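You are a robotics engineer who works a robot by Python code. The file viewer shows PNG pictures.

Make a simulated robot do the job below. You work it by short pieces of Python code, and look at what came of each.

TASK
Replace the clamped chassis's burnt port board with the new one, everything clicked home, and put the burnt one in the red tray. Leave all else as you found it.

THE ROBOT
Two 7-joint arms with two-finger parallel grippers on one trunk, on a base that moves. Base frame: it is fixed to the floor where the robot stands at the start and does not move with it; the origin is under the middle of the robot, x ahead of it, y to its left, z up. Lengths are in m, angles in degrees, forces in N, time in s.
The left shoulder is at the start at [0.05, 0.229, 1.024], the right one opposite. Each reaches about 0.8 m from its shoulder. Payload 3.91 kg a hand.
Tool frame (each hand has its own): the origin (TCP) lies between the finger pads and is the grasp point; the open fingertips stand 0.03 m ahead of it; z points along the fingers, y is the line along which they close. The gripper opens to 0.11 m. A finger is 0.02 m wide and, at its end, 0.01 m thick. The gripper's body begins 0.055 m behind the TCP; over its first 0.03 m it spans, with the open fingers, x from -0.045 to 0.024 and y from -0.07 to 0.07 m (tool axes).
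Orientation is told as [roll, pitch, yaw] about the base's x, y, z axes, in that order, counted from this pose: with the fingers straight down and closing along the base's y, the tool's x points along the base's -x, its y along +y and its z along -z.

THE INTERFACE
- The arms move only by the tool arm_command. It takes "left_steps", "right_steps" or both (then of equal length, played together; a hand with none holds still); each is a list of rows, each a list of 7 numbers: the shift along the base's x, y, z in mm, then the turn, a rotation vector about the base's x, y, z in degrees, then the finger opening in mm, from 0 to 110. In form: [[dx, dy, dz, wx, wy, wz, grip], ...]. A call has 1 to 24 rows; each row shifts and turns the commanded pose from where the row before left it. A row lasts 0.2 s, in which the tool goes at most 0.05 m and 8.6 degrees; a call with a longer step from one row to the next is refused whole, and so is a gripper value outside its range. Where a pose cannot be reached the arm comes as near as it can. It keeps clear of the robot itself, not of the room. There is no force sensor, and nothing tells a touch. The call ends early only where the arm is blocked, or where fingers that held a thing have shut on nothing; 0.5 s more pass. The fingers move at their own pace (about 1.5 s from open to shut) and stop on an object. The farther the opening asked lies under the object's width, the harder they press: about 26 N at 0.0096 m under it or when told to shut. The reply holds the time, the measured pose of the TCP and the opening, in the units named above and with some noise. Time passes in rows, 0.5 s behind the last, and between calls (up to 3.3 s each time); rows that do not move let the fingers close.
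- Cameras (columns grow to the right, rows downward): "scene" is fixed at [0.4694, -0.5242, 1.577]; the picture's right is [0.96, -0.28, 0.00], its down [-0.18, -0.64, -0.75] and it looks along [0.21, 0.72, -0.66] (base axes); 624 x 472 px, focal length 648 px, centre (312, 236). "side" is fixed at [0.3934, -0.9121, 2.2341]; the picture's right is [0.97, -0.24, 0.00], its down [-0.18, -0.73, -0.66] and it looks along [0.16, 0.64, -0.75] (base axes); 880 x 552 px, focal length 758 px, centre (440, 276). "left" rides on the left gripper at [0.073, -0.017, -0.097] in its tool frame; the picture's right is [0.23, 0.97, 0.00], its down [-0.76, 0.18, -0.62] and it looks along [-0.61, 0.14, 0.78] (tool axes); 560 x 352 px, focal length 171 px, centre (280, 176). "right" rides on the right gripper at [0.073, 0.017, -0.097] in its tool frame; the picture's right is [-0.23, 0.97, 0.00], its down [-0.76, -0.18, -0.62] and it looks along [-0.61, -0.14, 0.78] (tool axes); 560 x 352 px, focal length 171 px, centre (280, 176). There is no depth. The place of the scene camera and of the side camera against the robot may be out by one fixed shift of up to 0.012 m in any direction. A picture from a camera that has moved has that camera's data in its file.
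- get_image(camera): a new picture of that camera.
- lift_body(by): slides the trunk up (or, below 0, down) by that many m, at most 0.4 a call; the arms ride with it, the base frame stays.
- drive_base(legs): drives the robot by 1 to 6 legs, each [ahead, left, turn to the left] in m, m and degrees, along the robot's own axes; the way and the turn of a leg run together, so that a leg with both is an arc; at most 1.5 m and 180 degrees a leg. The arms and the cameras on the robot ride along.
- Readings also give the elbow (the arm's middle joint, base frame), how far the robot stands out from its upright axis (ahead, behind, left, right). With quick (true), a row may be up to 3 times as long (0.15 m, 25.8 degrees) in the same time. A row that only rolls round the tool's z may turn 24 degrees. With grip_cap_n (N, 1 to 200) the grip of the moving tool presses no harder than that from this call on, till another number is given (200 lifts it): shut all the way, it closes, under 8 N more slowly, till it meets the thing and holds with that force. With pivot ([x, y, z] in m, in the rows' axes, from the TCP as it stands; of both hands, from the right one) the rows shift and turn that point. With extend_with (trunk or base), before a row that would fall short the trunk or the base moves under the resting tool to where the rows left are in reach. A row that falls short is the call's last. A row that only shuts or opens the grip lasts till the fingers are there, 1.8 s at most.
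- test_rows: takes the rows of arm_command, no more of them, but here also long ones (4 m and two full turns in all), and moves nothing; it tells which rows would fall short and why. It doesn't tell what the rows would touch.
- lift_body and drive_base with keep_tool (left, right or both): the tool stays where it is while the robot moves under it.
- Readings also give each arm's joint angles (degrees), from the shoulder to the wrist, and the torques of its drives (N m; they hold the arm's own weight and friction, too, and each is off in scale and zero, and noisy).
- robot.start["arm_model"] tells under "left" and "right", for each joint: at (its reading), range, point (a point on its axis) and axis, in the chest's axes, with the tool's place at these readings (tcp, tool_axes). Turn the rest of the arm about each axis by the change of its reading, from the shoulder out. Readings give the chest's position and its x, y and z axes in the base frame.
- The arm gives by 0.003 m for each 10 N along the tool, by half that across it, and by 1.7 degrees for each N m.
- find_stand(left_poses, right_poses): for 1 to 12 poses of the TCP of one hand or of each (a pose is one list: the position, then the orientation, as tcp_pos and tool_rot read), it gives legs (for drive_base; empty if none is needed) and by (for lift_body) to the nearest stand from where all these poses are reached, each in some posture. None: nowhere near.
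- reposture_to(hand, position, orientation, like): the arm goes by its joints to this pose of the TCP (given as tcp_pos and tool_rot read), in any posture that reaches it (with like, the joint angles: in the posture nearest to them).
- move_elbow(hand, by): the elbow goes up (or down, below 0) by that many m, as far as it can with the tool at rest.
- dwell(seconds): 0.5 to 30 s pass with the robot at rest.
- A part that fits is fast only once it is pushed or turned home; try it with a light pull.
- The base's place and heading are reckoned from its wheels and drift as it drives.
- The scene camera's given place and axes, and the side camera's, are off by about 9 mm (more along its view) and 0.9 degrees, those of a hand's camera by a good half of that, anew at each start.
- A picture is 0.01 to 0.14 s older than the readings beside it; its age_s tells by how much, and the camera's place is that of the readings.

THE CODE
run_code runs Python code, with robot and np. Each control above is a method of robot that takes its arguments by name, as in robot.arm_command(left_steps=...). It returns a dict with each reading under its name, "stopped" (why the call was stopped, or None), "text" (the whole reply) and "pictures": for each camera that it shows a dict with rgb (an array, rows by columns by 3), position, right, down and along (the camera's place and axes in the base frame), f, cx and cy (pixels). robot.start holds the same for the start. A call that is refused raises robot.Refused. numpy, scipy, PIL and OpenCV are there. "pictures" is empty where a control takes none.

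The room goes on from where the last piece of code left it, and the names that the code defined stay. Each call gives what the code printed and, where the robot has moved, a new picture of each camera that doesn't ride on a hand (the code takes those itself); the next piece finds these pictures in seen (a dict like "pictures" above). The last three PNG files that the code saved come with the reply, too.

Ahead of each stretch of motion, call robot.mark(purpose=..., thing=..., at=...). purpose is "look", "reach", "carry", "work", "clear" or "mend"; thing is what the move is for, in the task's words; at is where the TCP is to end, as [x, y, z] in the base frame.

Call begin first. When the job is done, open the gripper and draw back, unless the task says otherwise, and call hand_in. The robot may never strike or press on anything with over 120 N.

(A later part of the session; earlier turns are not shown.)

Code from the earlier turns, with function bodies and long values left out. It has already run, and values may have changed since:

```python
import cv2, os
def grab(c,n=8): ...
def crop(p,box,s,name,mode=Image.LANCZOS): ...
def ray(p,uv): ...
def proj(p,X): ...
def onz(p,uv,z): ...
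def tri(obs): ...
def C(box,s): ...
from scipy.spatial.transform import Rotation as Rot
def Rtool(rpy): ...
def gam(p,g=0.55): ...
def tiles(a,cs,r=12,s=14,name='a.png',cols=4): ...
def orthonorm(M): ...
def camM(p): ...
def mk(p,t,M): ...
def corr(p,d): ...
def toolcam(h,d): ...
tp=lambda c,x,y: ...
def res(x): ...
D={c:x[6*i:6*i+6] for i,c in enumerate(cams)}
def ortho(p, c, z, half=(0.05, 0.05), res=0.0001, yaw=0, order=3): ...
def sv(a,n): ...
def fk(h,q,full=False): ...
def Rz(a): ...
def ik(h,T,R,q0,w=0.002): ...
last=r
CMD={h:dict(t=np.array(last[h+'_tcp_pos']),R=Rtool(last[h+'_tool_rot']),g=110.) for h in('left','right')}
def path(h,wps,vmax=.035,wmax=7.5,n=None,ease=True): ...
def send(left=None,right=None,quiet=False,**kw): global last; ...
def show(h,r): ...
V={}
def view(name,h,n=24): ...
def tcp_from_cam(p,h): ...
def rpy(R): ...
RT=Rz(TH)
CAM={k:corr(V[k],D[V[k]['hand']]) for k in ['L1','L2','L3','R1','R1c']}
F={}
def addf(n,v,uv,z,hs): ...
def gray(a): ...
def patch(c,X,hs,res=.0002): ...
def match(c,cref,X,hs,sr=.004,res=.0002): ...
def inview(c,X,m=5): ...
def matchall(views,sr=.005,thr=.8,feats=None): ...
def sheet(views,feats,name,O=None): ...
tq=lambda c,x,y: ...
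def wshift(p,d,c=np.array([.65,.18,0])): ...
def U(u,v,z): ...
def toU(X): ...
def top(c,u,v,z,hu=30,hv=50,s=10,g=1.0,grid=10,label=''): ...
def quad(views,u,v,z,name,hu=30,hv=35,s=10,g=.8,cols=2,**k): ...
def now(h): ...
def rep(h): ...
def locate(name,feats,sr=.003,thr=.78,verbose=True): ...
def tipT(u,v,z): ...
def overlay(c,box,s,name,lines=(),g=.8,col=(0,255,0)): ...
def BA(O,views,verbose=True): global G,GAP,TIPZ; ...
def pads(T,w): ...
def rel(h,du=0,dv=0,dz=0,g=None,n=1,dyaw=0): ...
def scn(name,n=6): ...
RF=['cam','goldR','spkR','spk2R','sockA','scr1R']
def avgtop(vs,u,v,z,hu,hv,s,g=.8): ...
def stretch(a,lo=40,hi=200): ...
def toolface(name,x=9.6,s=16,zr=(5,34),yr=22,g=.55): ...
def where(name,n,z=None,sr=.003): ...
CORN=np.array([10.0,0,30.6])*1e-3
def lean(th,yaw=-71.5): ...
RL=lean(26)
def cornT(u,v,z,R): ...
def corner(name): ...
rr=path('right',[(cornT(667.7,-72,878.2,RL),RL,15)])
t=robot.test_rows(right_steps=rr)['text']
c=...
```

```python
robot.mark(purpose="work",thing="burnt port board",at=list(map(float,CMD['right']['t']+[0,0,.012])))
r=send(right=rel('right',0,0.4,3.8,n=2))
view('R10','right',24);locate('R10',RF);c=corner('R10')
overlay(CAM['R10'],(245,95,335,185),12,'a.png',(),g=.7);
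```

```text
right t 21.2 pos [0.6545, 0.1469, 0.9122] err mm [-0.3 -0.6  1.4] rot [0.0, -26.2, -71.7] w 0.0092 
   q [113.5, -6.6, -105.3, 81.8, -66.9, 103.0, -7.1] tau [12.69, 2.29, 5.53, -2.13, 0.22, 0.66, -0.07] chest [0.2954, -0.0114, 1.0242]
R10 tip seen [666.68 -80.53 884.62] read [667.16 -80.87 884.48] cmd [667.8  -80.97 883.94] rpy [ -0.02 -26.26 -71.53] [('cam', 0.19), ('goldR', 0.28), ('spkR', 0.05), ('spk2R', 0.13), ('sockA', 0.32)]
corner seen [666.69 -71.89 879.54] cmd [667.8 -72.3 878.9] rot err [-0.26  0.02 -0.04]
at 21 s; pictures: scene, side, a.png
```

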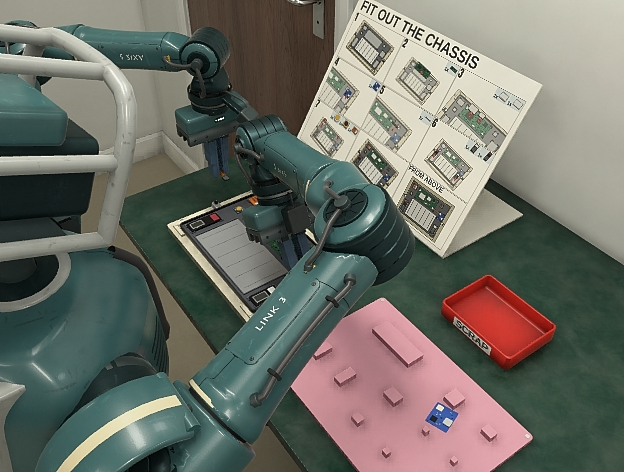

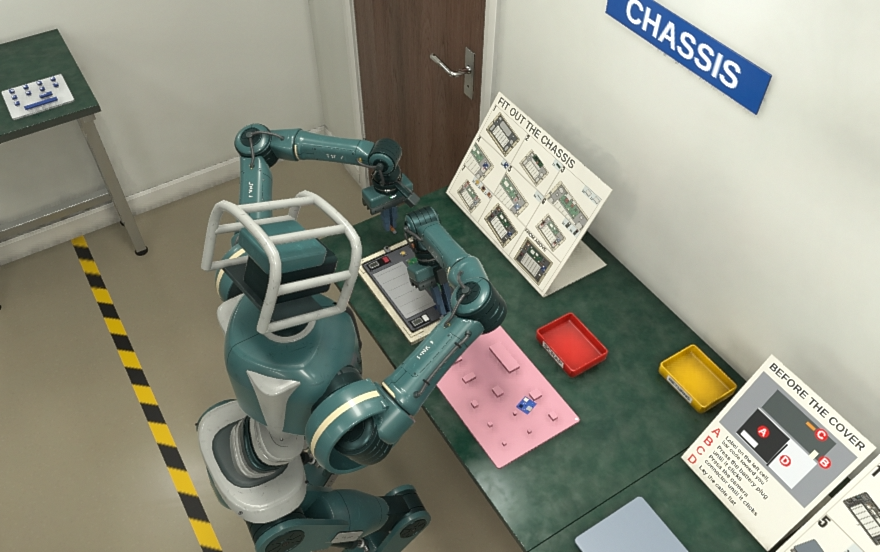

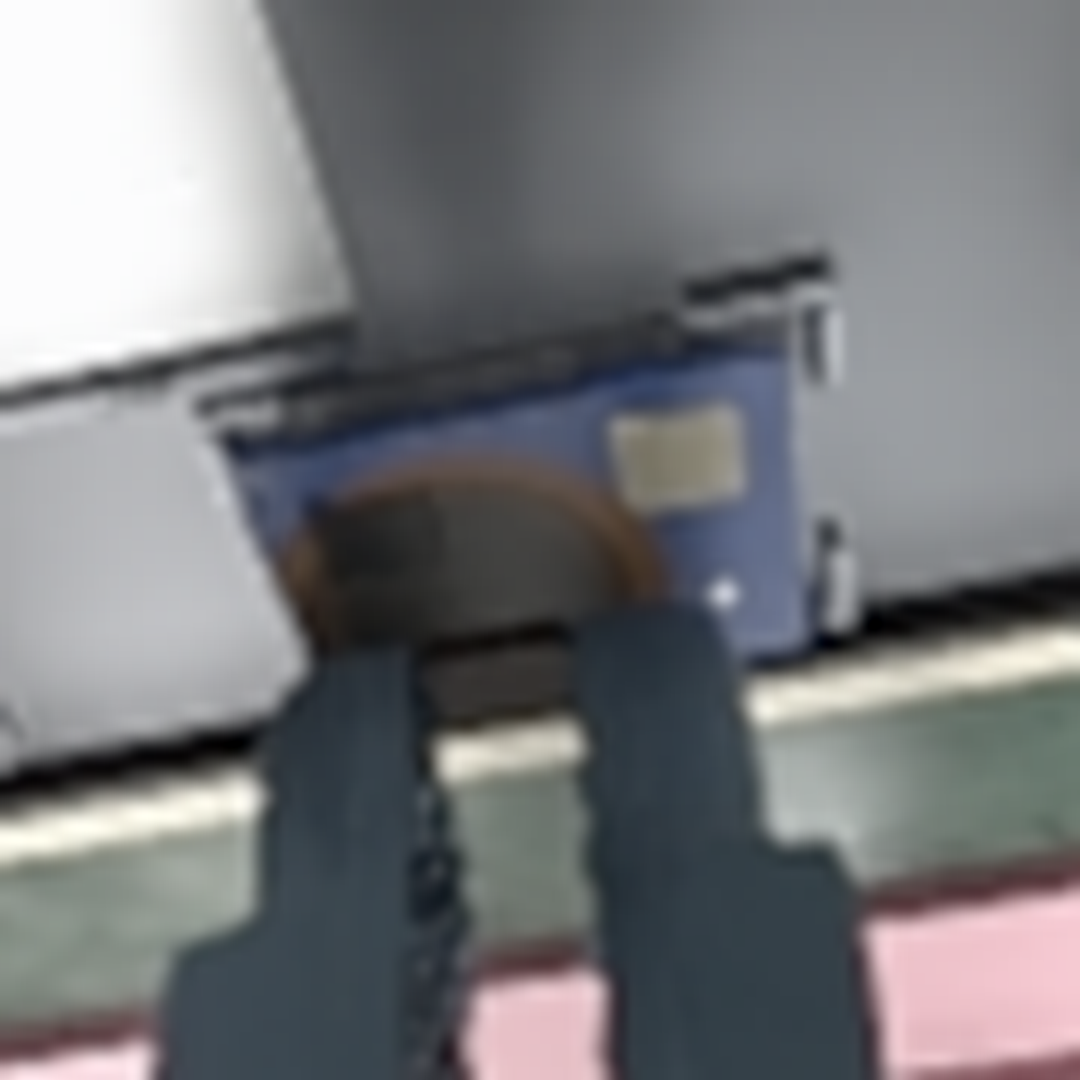

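```python
quad(['L1','R1','SC','SI'],853,-297,890,'a.png',hu=70,hv=85,s=4,grid=20)
quad(['L1','R1','SC','SI'],853,-297,864,'b.png',hu=70,hv=85,s=4,grid=20)
quad(['L0','R1','SC','R1c'],682,-366,866,'c.png',hu=35,hv=35,s=10)
```

```text
at 21 s; pictures: a.png, b.png, c.png
```

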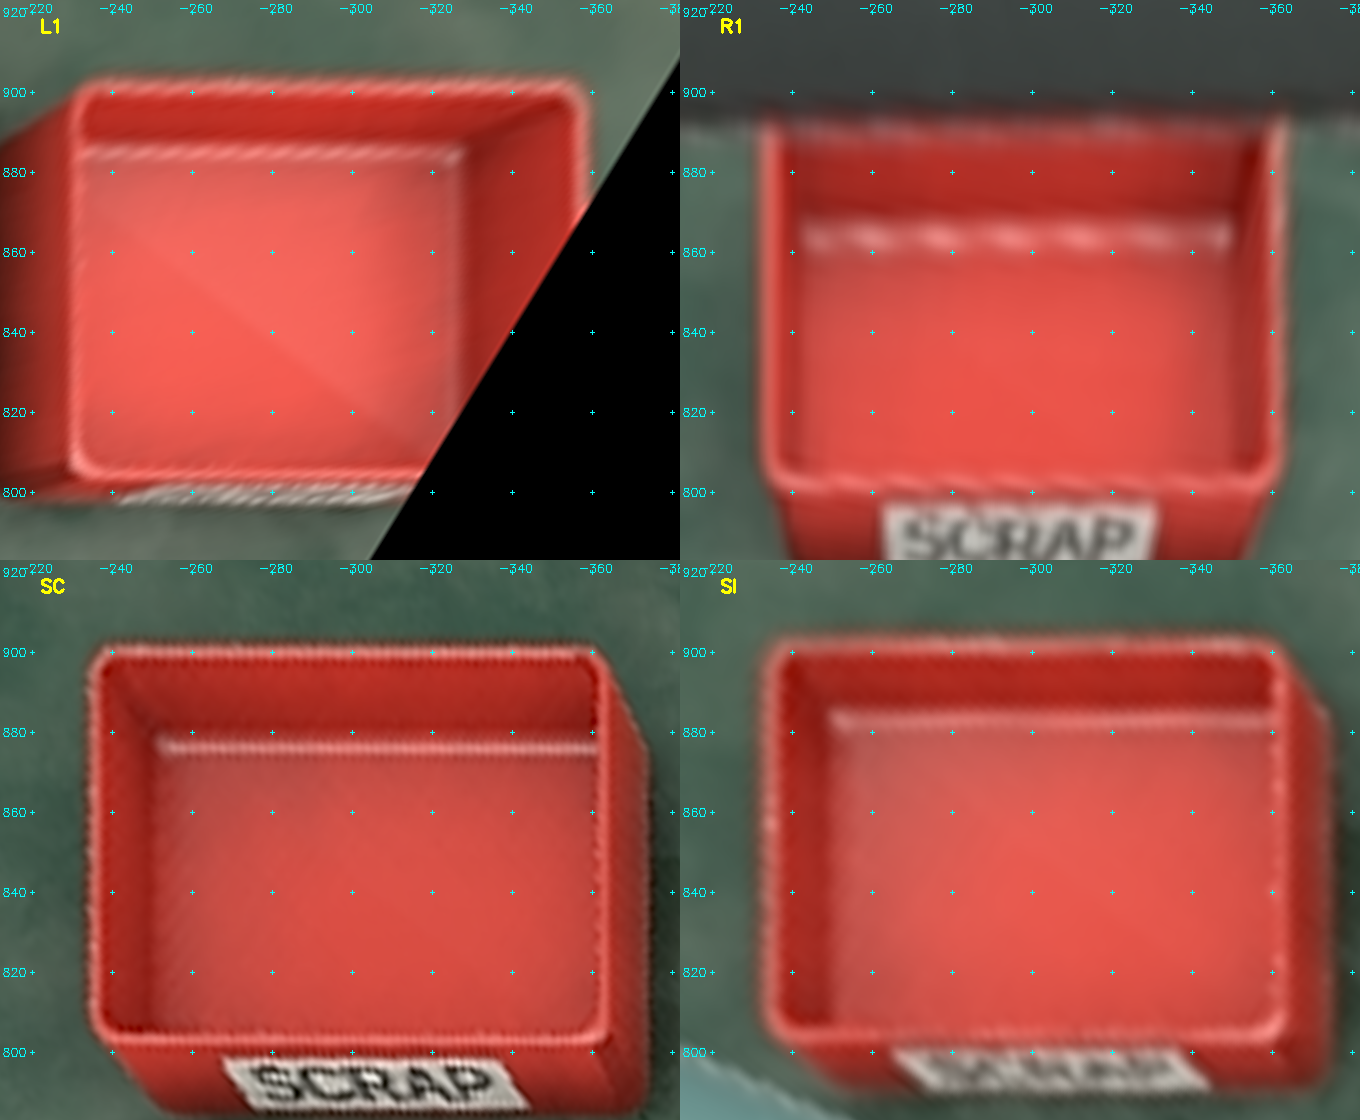

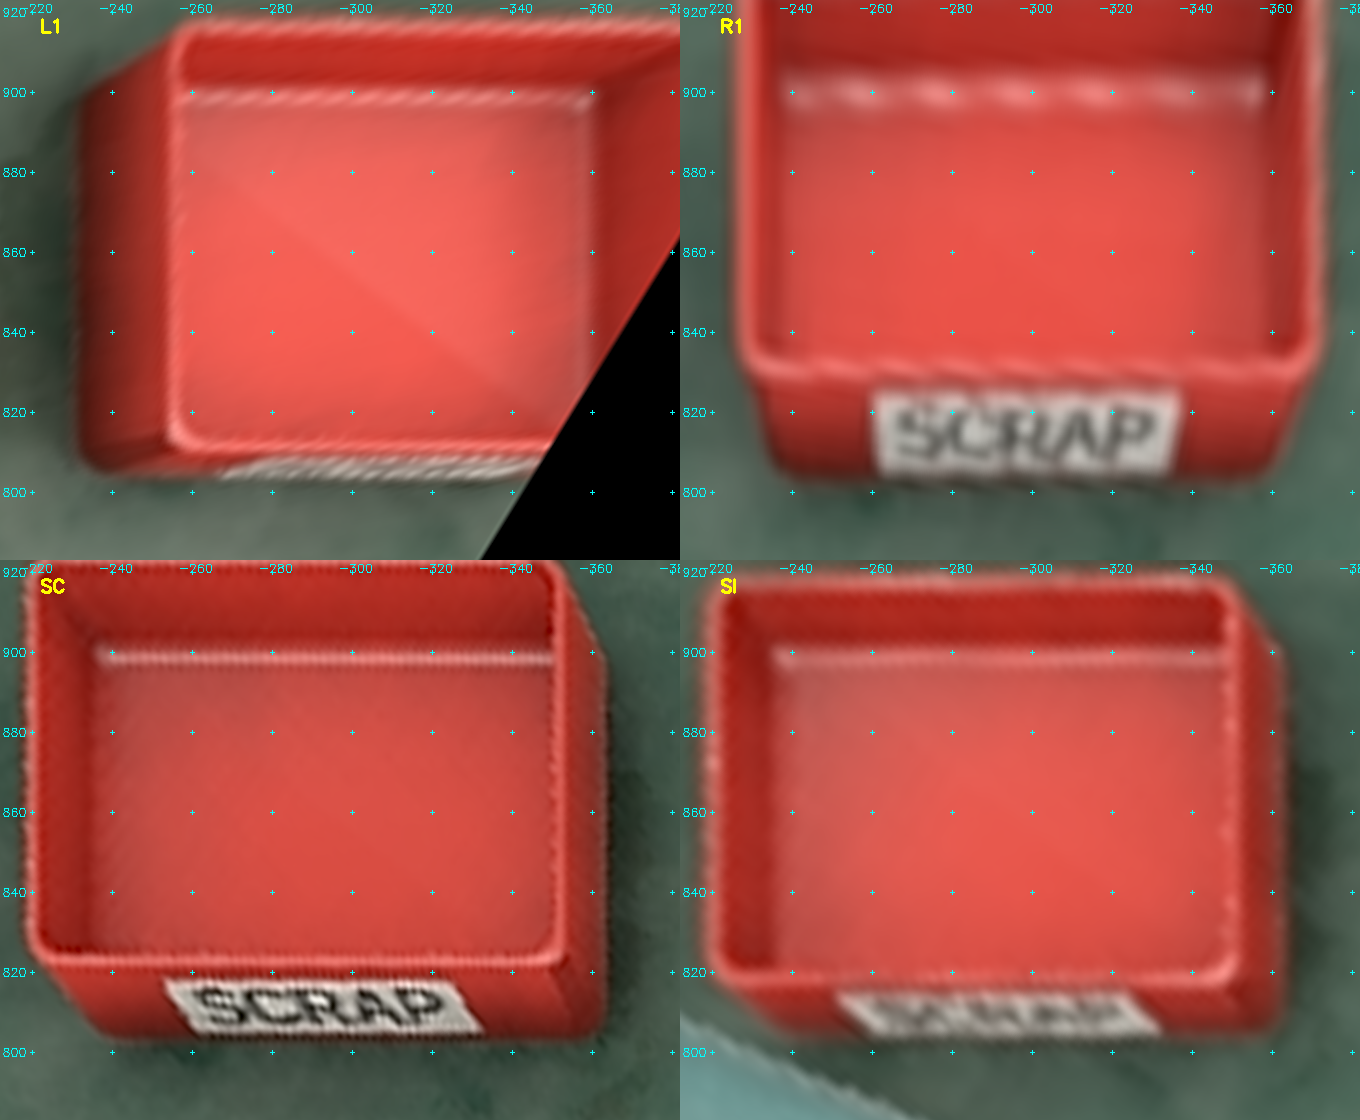

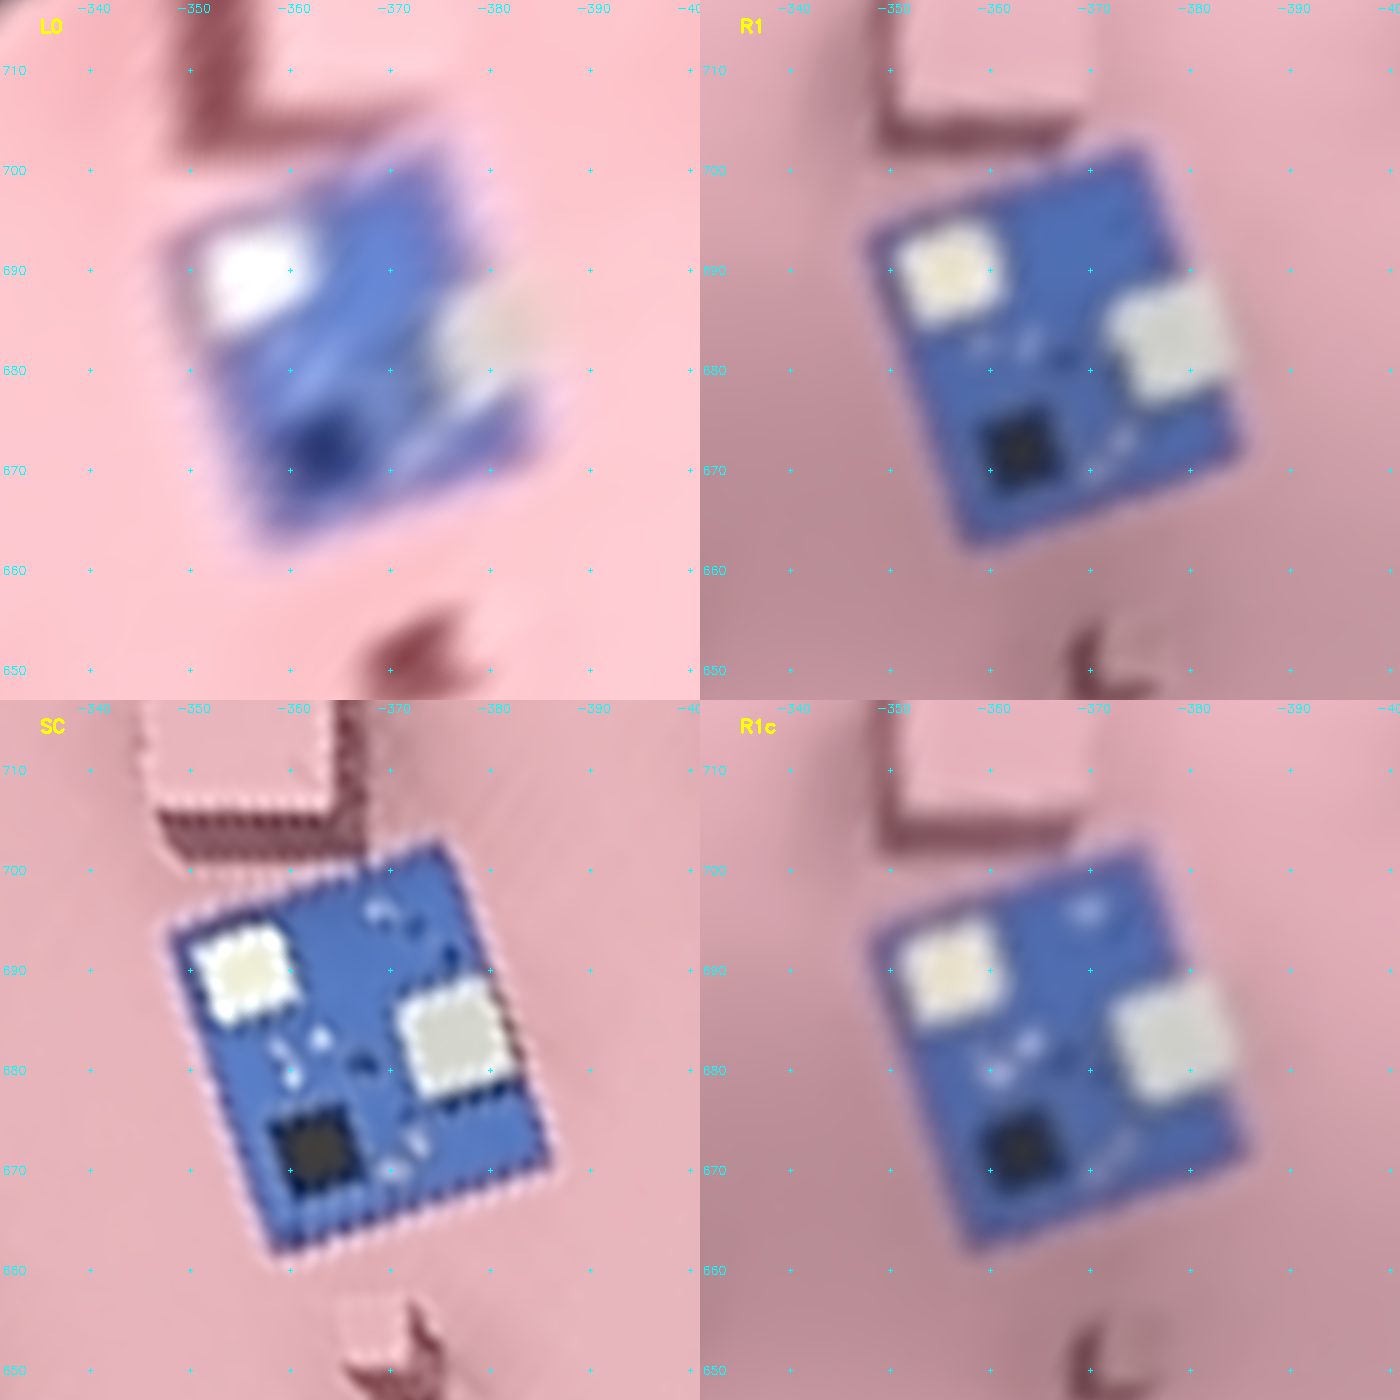

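```python
RL2=lean(26,-54.5)
rr=path('right',[(cornT(670,-74,903,RL),RL,None),(cornT(700,-112,920,RL),RL,None),(cornT(822,-280,920,RL2),RL2,None),(cornT(845,-305,897,RL2),RL2,None),(cornT(845,-305,874,RL2),RL2,None)],vmax=.032)
rr+=rel('right',0,0,-7,n=2)
t=robot.test_rows(right_steps=rr)['text'];print(len(rr),t)
if 'every row' in t:
    robot.mark(purpose="carry",thing="burnt port board",at=list(map(float,cornT(845,-305,867,RL2))))
    r=send(right=rr)
    p=view('R11','right',12);CAM['R11']=corr(p,D['right']);p['T']=tcp_from_cam(p,'right');corner('R11')
    crop(gam(p,.8),(0,0,560,352),2,'a.png')
    scn('SC11');quad(['SC11','SC'],672,-50,876.5,'b.png',hu=25,hv=55,s=12,cols=1)
```

```text
14 every row is in reach
right t 24.4 pos [0.8958, -0.0172, 0.8981] err mm [ 0.3  0.3 -0.8] rot [0.1, -26.1, -54.6] w 0.0092 
   q [113.4, 21.0, -120.1, 76.6, -85.5, 89.8, -56.9] tau [15.04, -0.23, 5.17, -2.46, -0.46, 0.13, 0.0] chest [0.2953, -0.0108, 1.0251]
corner seen [ 844.45 -305.59  867.43] cmd [ 845. -305.  867.] rot err [-0.12 -0.1   0.04]
at 24 s; pictures: scene, side, a.png, b.png
```

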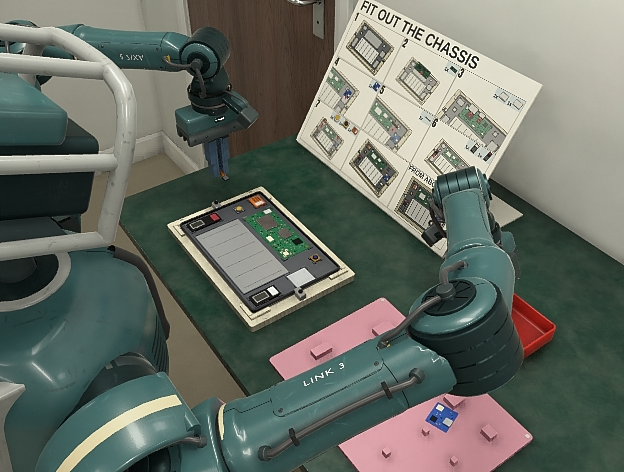

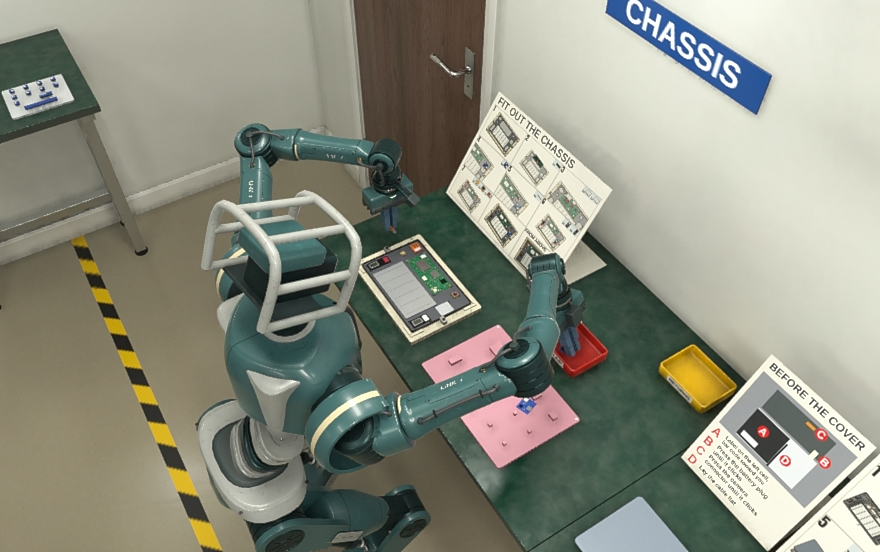

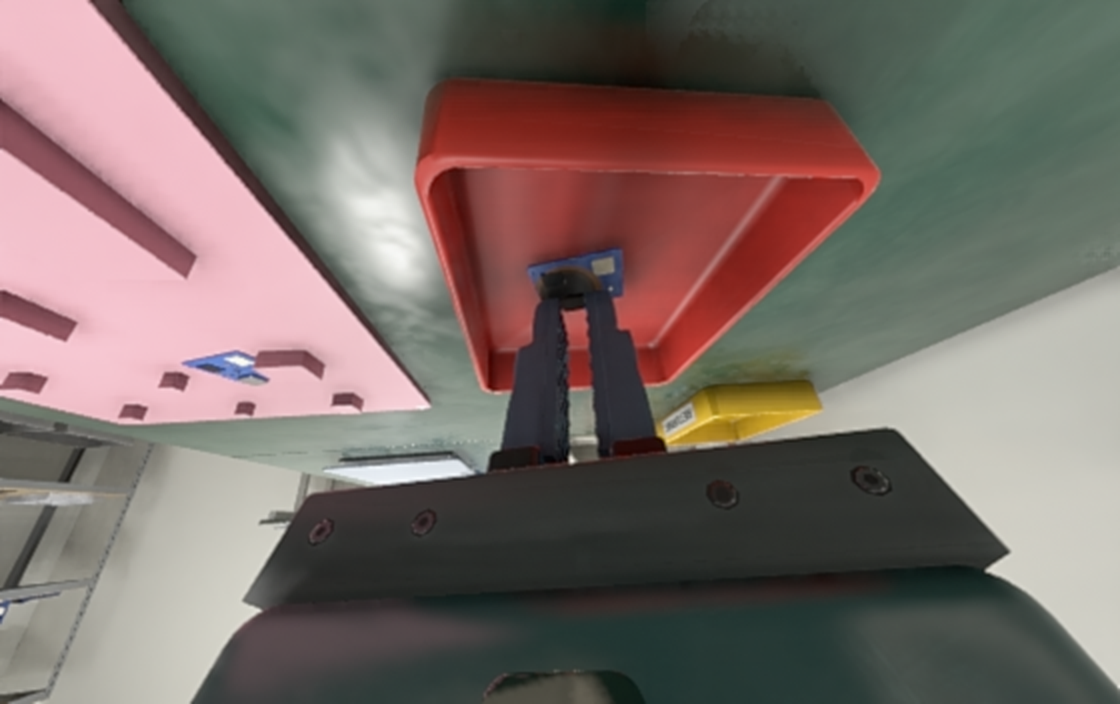

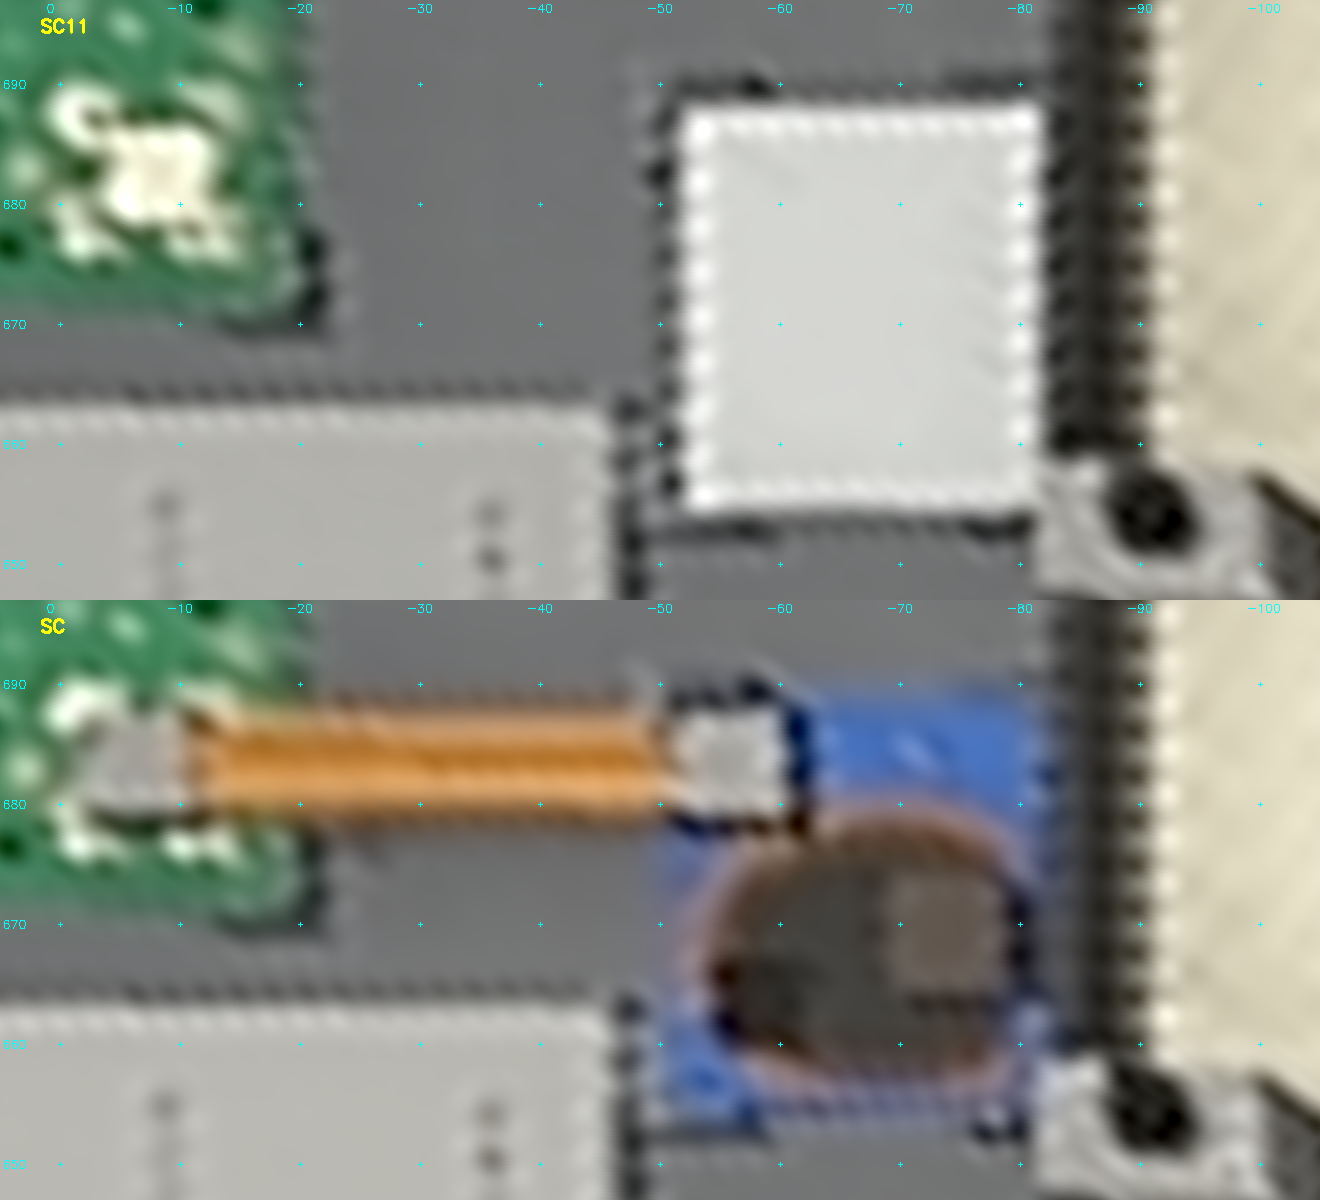

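```python
RL3=lean(26,-53.65)
robot.mark(purpose="clear",thing="burnt port board",at=list(map(float,CMD['right']['t'])))
r=send(right=rel('right',g=16),quiet=True)
rr=path('right',[(cornT(843,-306,900,RL3),RL3,None),(cornT(815,-318,915,RL3),None,None),(cornT(770,-338,912,RL3),None,None),(cornT(690,-370,890,RL3),None,None),(cornT(680.5,-374,875,RL3),None,None)],vmax=.035)
t=robot.test_rows(right_steps=rr)['text'];print(len(rr),t)
if 'every row' in t:
    robot.mark(purpose="reach",thing="new port board",at=list(map(float,cornT(680.3,-373.5,866,RL3))))
    r=send(right=rr)
    p=view('R12','right',30);locate('R12',['nchip','nsock']);corner('R12')
    crop(gam(p,.8),(0,0,560,352),2,'a.png')
    scn('SC12');quad(['R12','SC','R1','SC12'],682,-366,865.8,'b.png',hu=35,hv=35,s=10)
```

```text
8 every row is in reach
right t 27.1 pos [0.7602, -0.1378, 0.9081] err mm [-1.2 -2.6  1.2] rot [0.3, -25.8, -54.0] w 0.0161 
   q [127.5, 48.3, -122.7, 122.4, -88.1, 94.6, -40.7] tau [9.93, -3.43, 5.4, -1.97, -0.23, 0.35, -0.02] chest [0.2954, -0.0109, 1.0244]
R12 tip seen [ 680.55 -383.74  880.57] read [ 680.55 -383.74  880.57] cmd [ 683.16 -382.25  880.04] rpy [  0.21 -25.87 -53.84] []
corner seen [ 677.92 -375.47  875.55] cmd [ 680.5 -374.   875. ] rot err [ 0.18 -0.14 -0.1 ]
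at 27 s; pictures: scene, side, a.png, b.png
```

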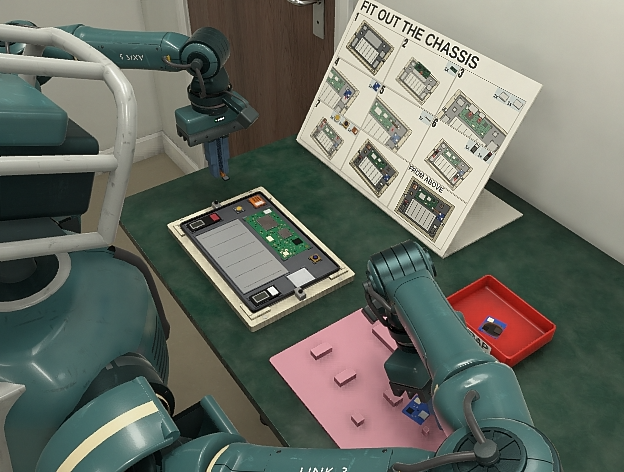

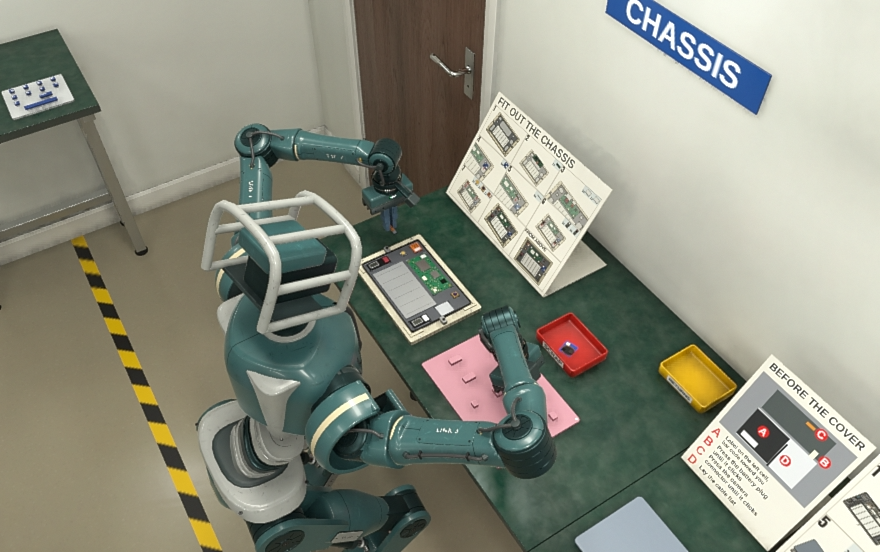

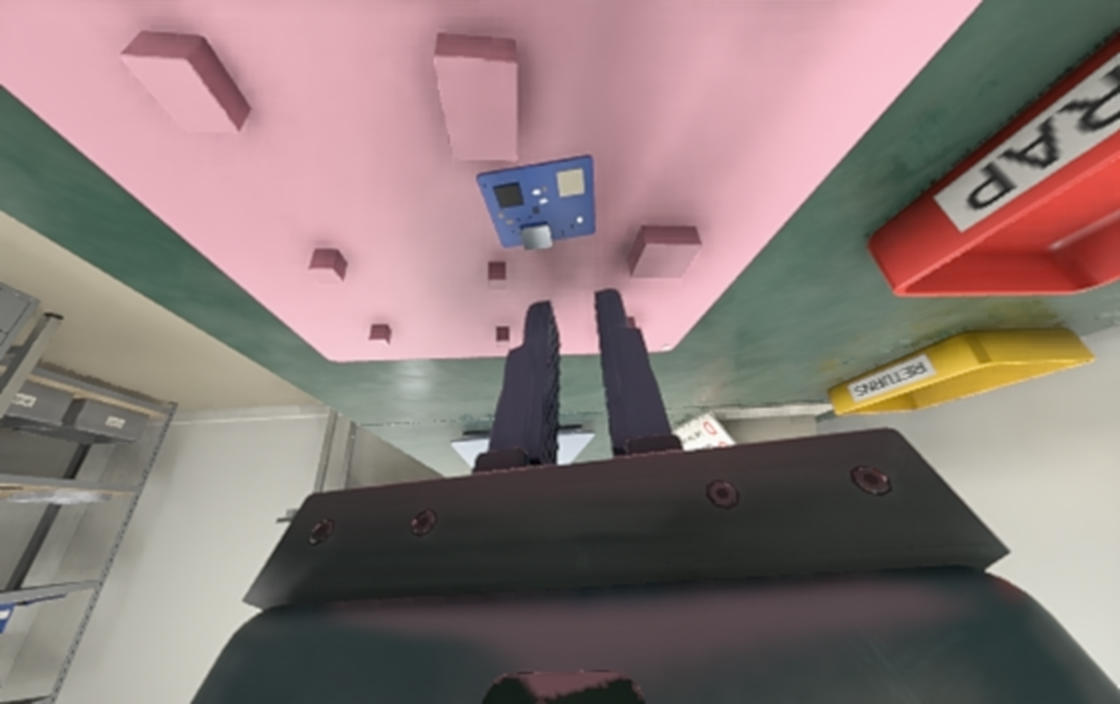

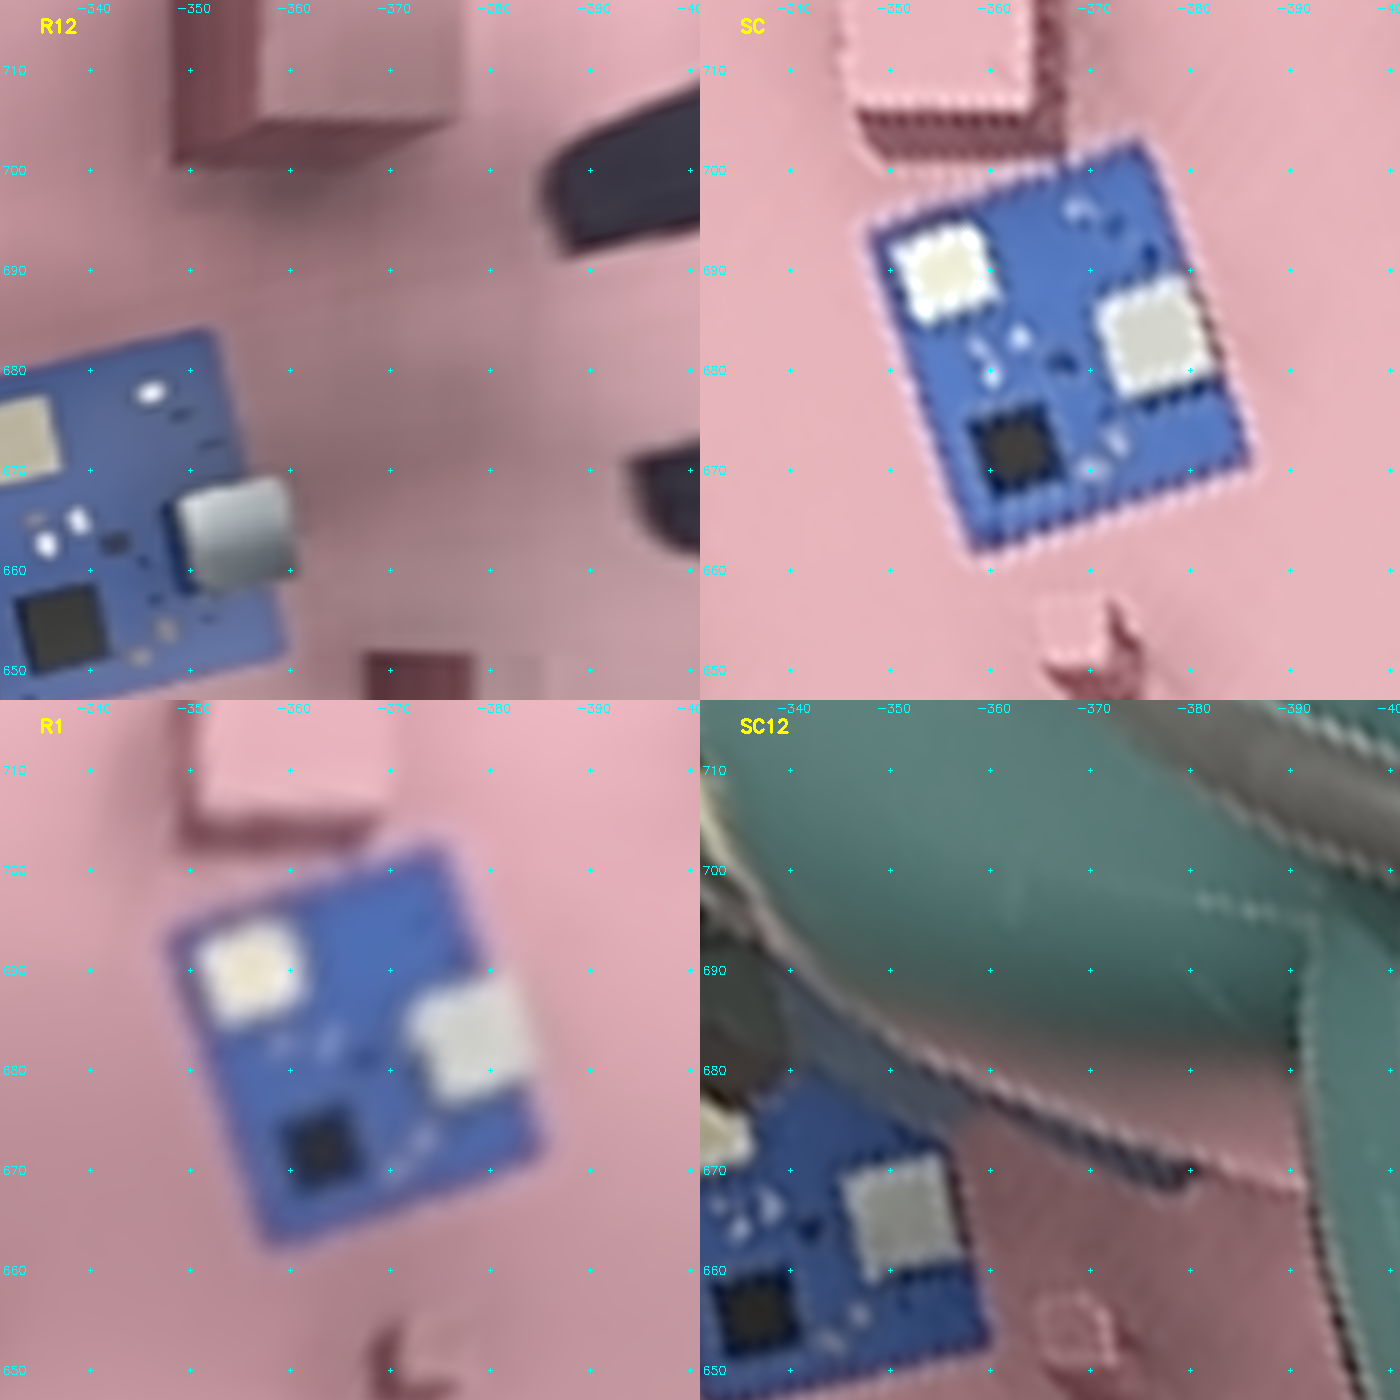

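```python
scn('SC12b');p=view('R12b','right',30);CAM['R12b']=corr(p,D['right'])
print(np.abs(CAM['SC12b']['f32']-CAM['SC12']['f32'])[390:430,395:435].mean())
quad(['R12b','SC12b'],668,-340,865.8,'a.png',hu=40,hv=35,s=10)
d=np.abs(CAM['SC12b']['f32']-CAM['SC11']['f32']).max(2);sv(cv2.resize(d*4,None,fx=2,fy=2),'b.png')
print(last['text'])
```

```text
0.34503475
clock: 27.1
left_tcp_pos: [0.5802, 0.3877, 0.9538]
left_tool_rot: [0.1, 0.0, 108.4]
left_gripper_width: 0.0059
left_joint angles: [127.5, 61.2, -112.8, 112.1, -70.0, 93.5, -42.9]
left_joint torques: [13.49, -2.26, 3.68, -1.29, 0.09, 0.16, -0.03]
left_elbow: [0.31, 0.5147, 1.1199]
right_tcp_pos: [0.7602, -0.1378, 0.9081]
right_tool_rot: [0.3, -25.8, -54.0]
right_gripper_width: 0.0161
right_joint angles: [127.5, 48.3, -122.7, 122.4, -88.1, 94.6, -40.7]
right_joint torques: [9.93, -3.43, 5.4, -1.97, -0.23, 0.35, -0.02]
right_elbow: [0.6605, -0.3572, 1.1494]
right joints allow a turn about the tool's z of: [210.0, -130.0]
trunk travel left (down, up): [-0.244, 0.259]
robot x, y, heading: [0.2947, -0.0121, 19.4]
stands out: [0.457, 0.295, 0.561, 0.519]
chest position: [0.2954, -0.0109, 1.0244]
chest axes: [[0.9439, 0.3302, 0.0], [-0.3302, 0.9439, 0.0], [0.0, 0.0, 1.0]]
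at 27 s; pictures: a.png, b.png
```

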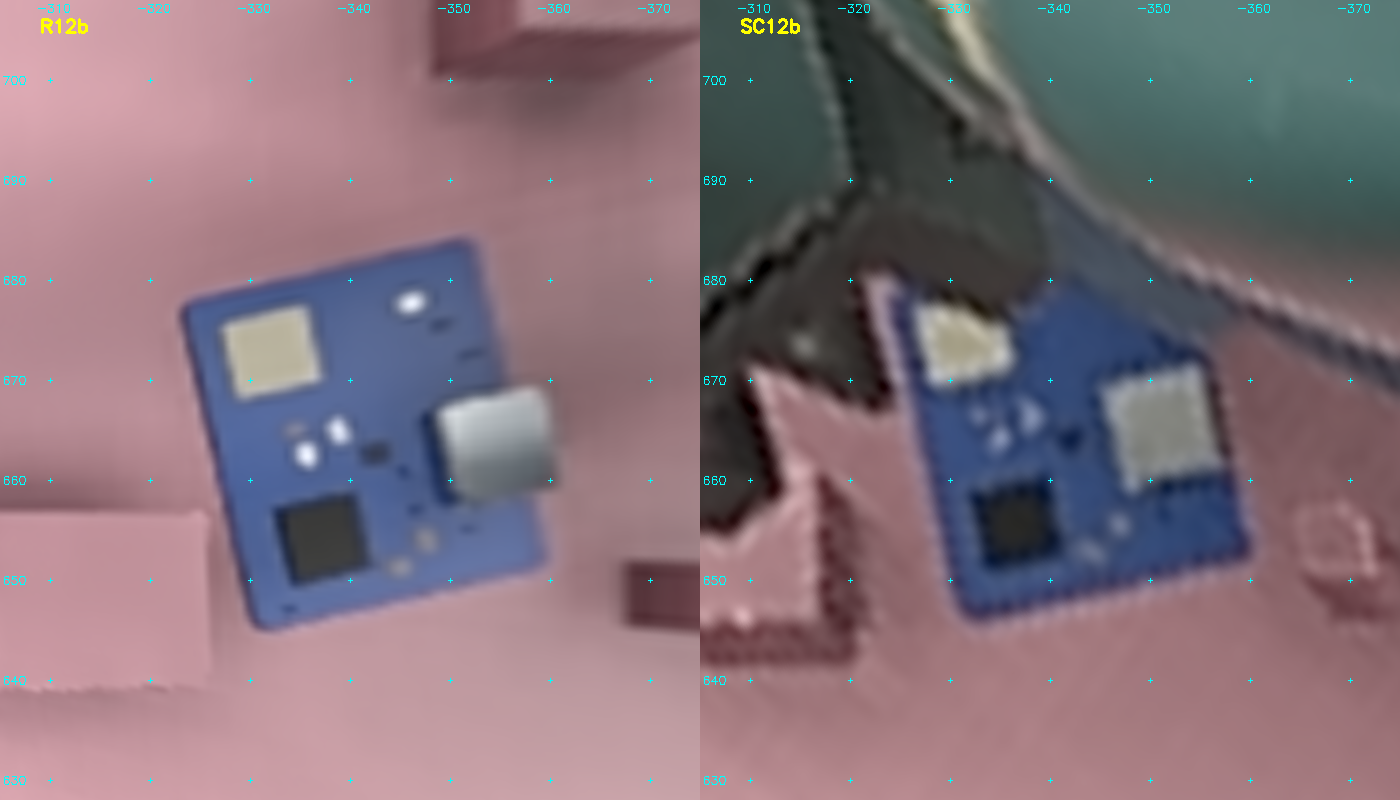

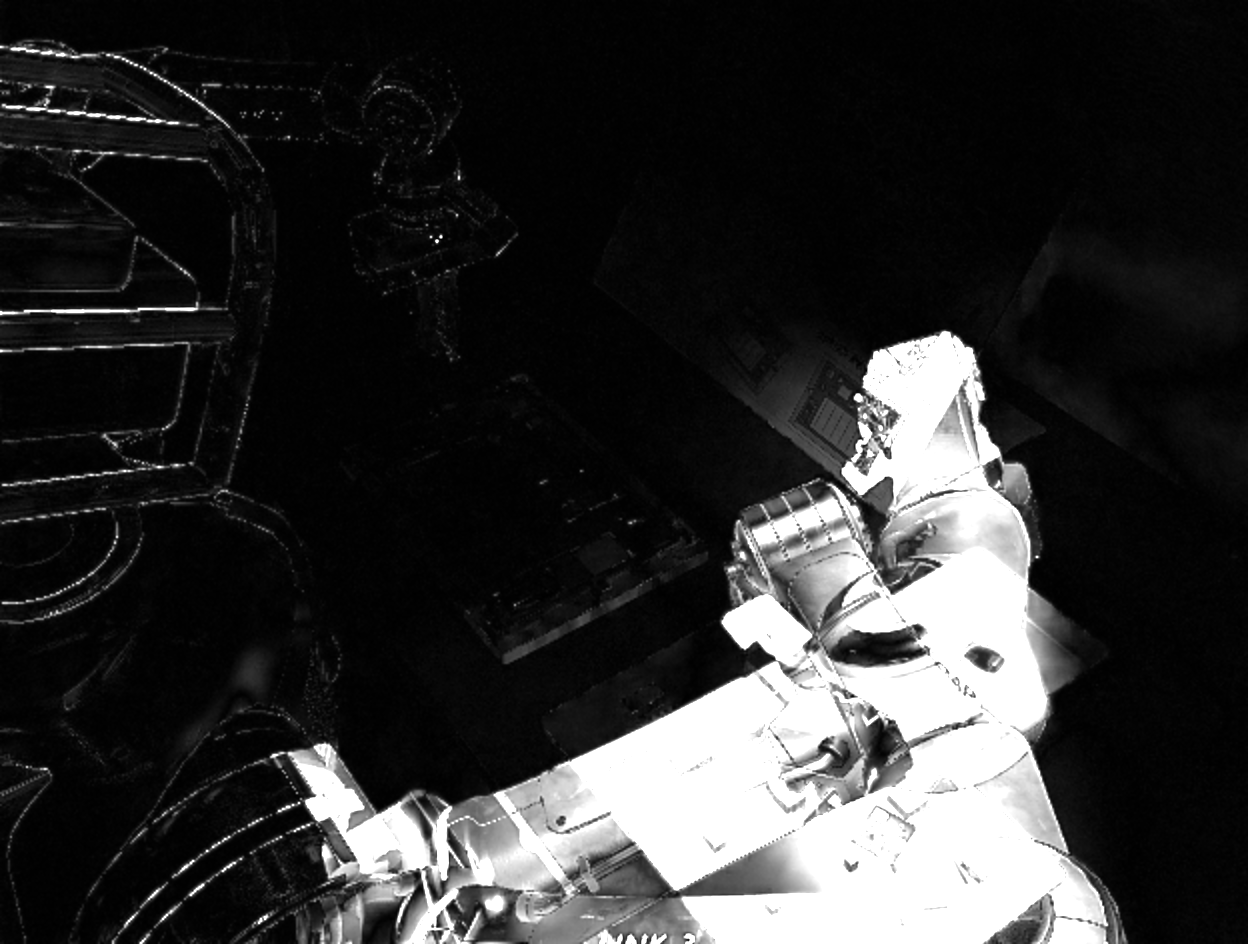

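```python
RL4=lean(26,-58.9)
robot.mark(purpose="reach",thing="new port board",at=list(map(float,cornT(662.5,-348,866,RL4))))
r=send(right=path('right',[(cornT(666,-353,873.5,RL4),RL4,None),(cornT(663.3,-347.8,870,RL4),RL4,None)],n=4))
p=view('R13','right',30);CAM['R13']=corr(p,D['right']);p['T']=tcp_from_cam(p,'right');corner('R13');print(rpy(p['T'][1]))
scn('SC13');quad(['R13','SC13'],665,-342,865.8,'a.png',hu=28,hv=25,s=14,grid=5)
overlay(CAM['R13'],(245,95,335,185),12,'b.png',(),g=.7);
```

```text
right t 28.3 pos [0.7355, -0.1176, 0.9012] err mm [-1.6 -2.  -0.7] rot [0.0, -25.9, -59.3] w 0.0161 
   q [125.9, 43.6, -120.9, 123.8, -84.1, 95.2, -30.0] tau [10.19, -2.63, 5.36, -1.55, -0.24, 0.33, 0.0] chest [0.2954, -0.0109, 1.0244]
corner seen [ 661.44 -349.17  871.37] cmd [ 663.3 -347.8  870. ] rot err [ 0.2   0.02 -0.1 ]
[  0.0208 -25.8038 -59.0108]
at 28 s; pictures: scene, side, a.png, b.png
```

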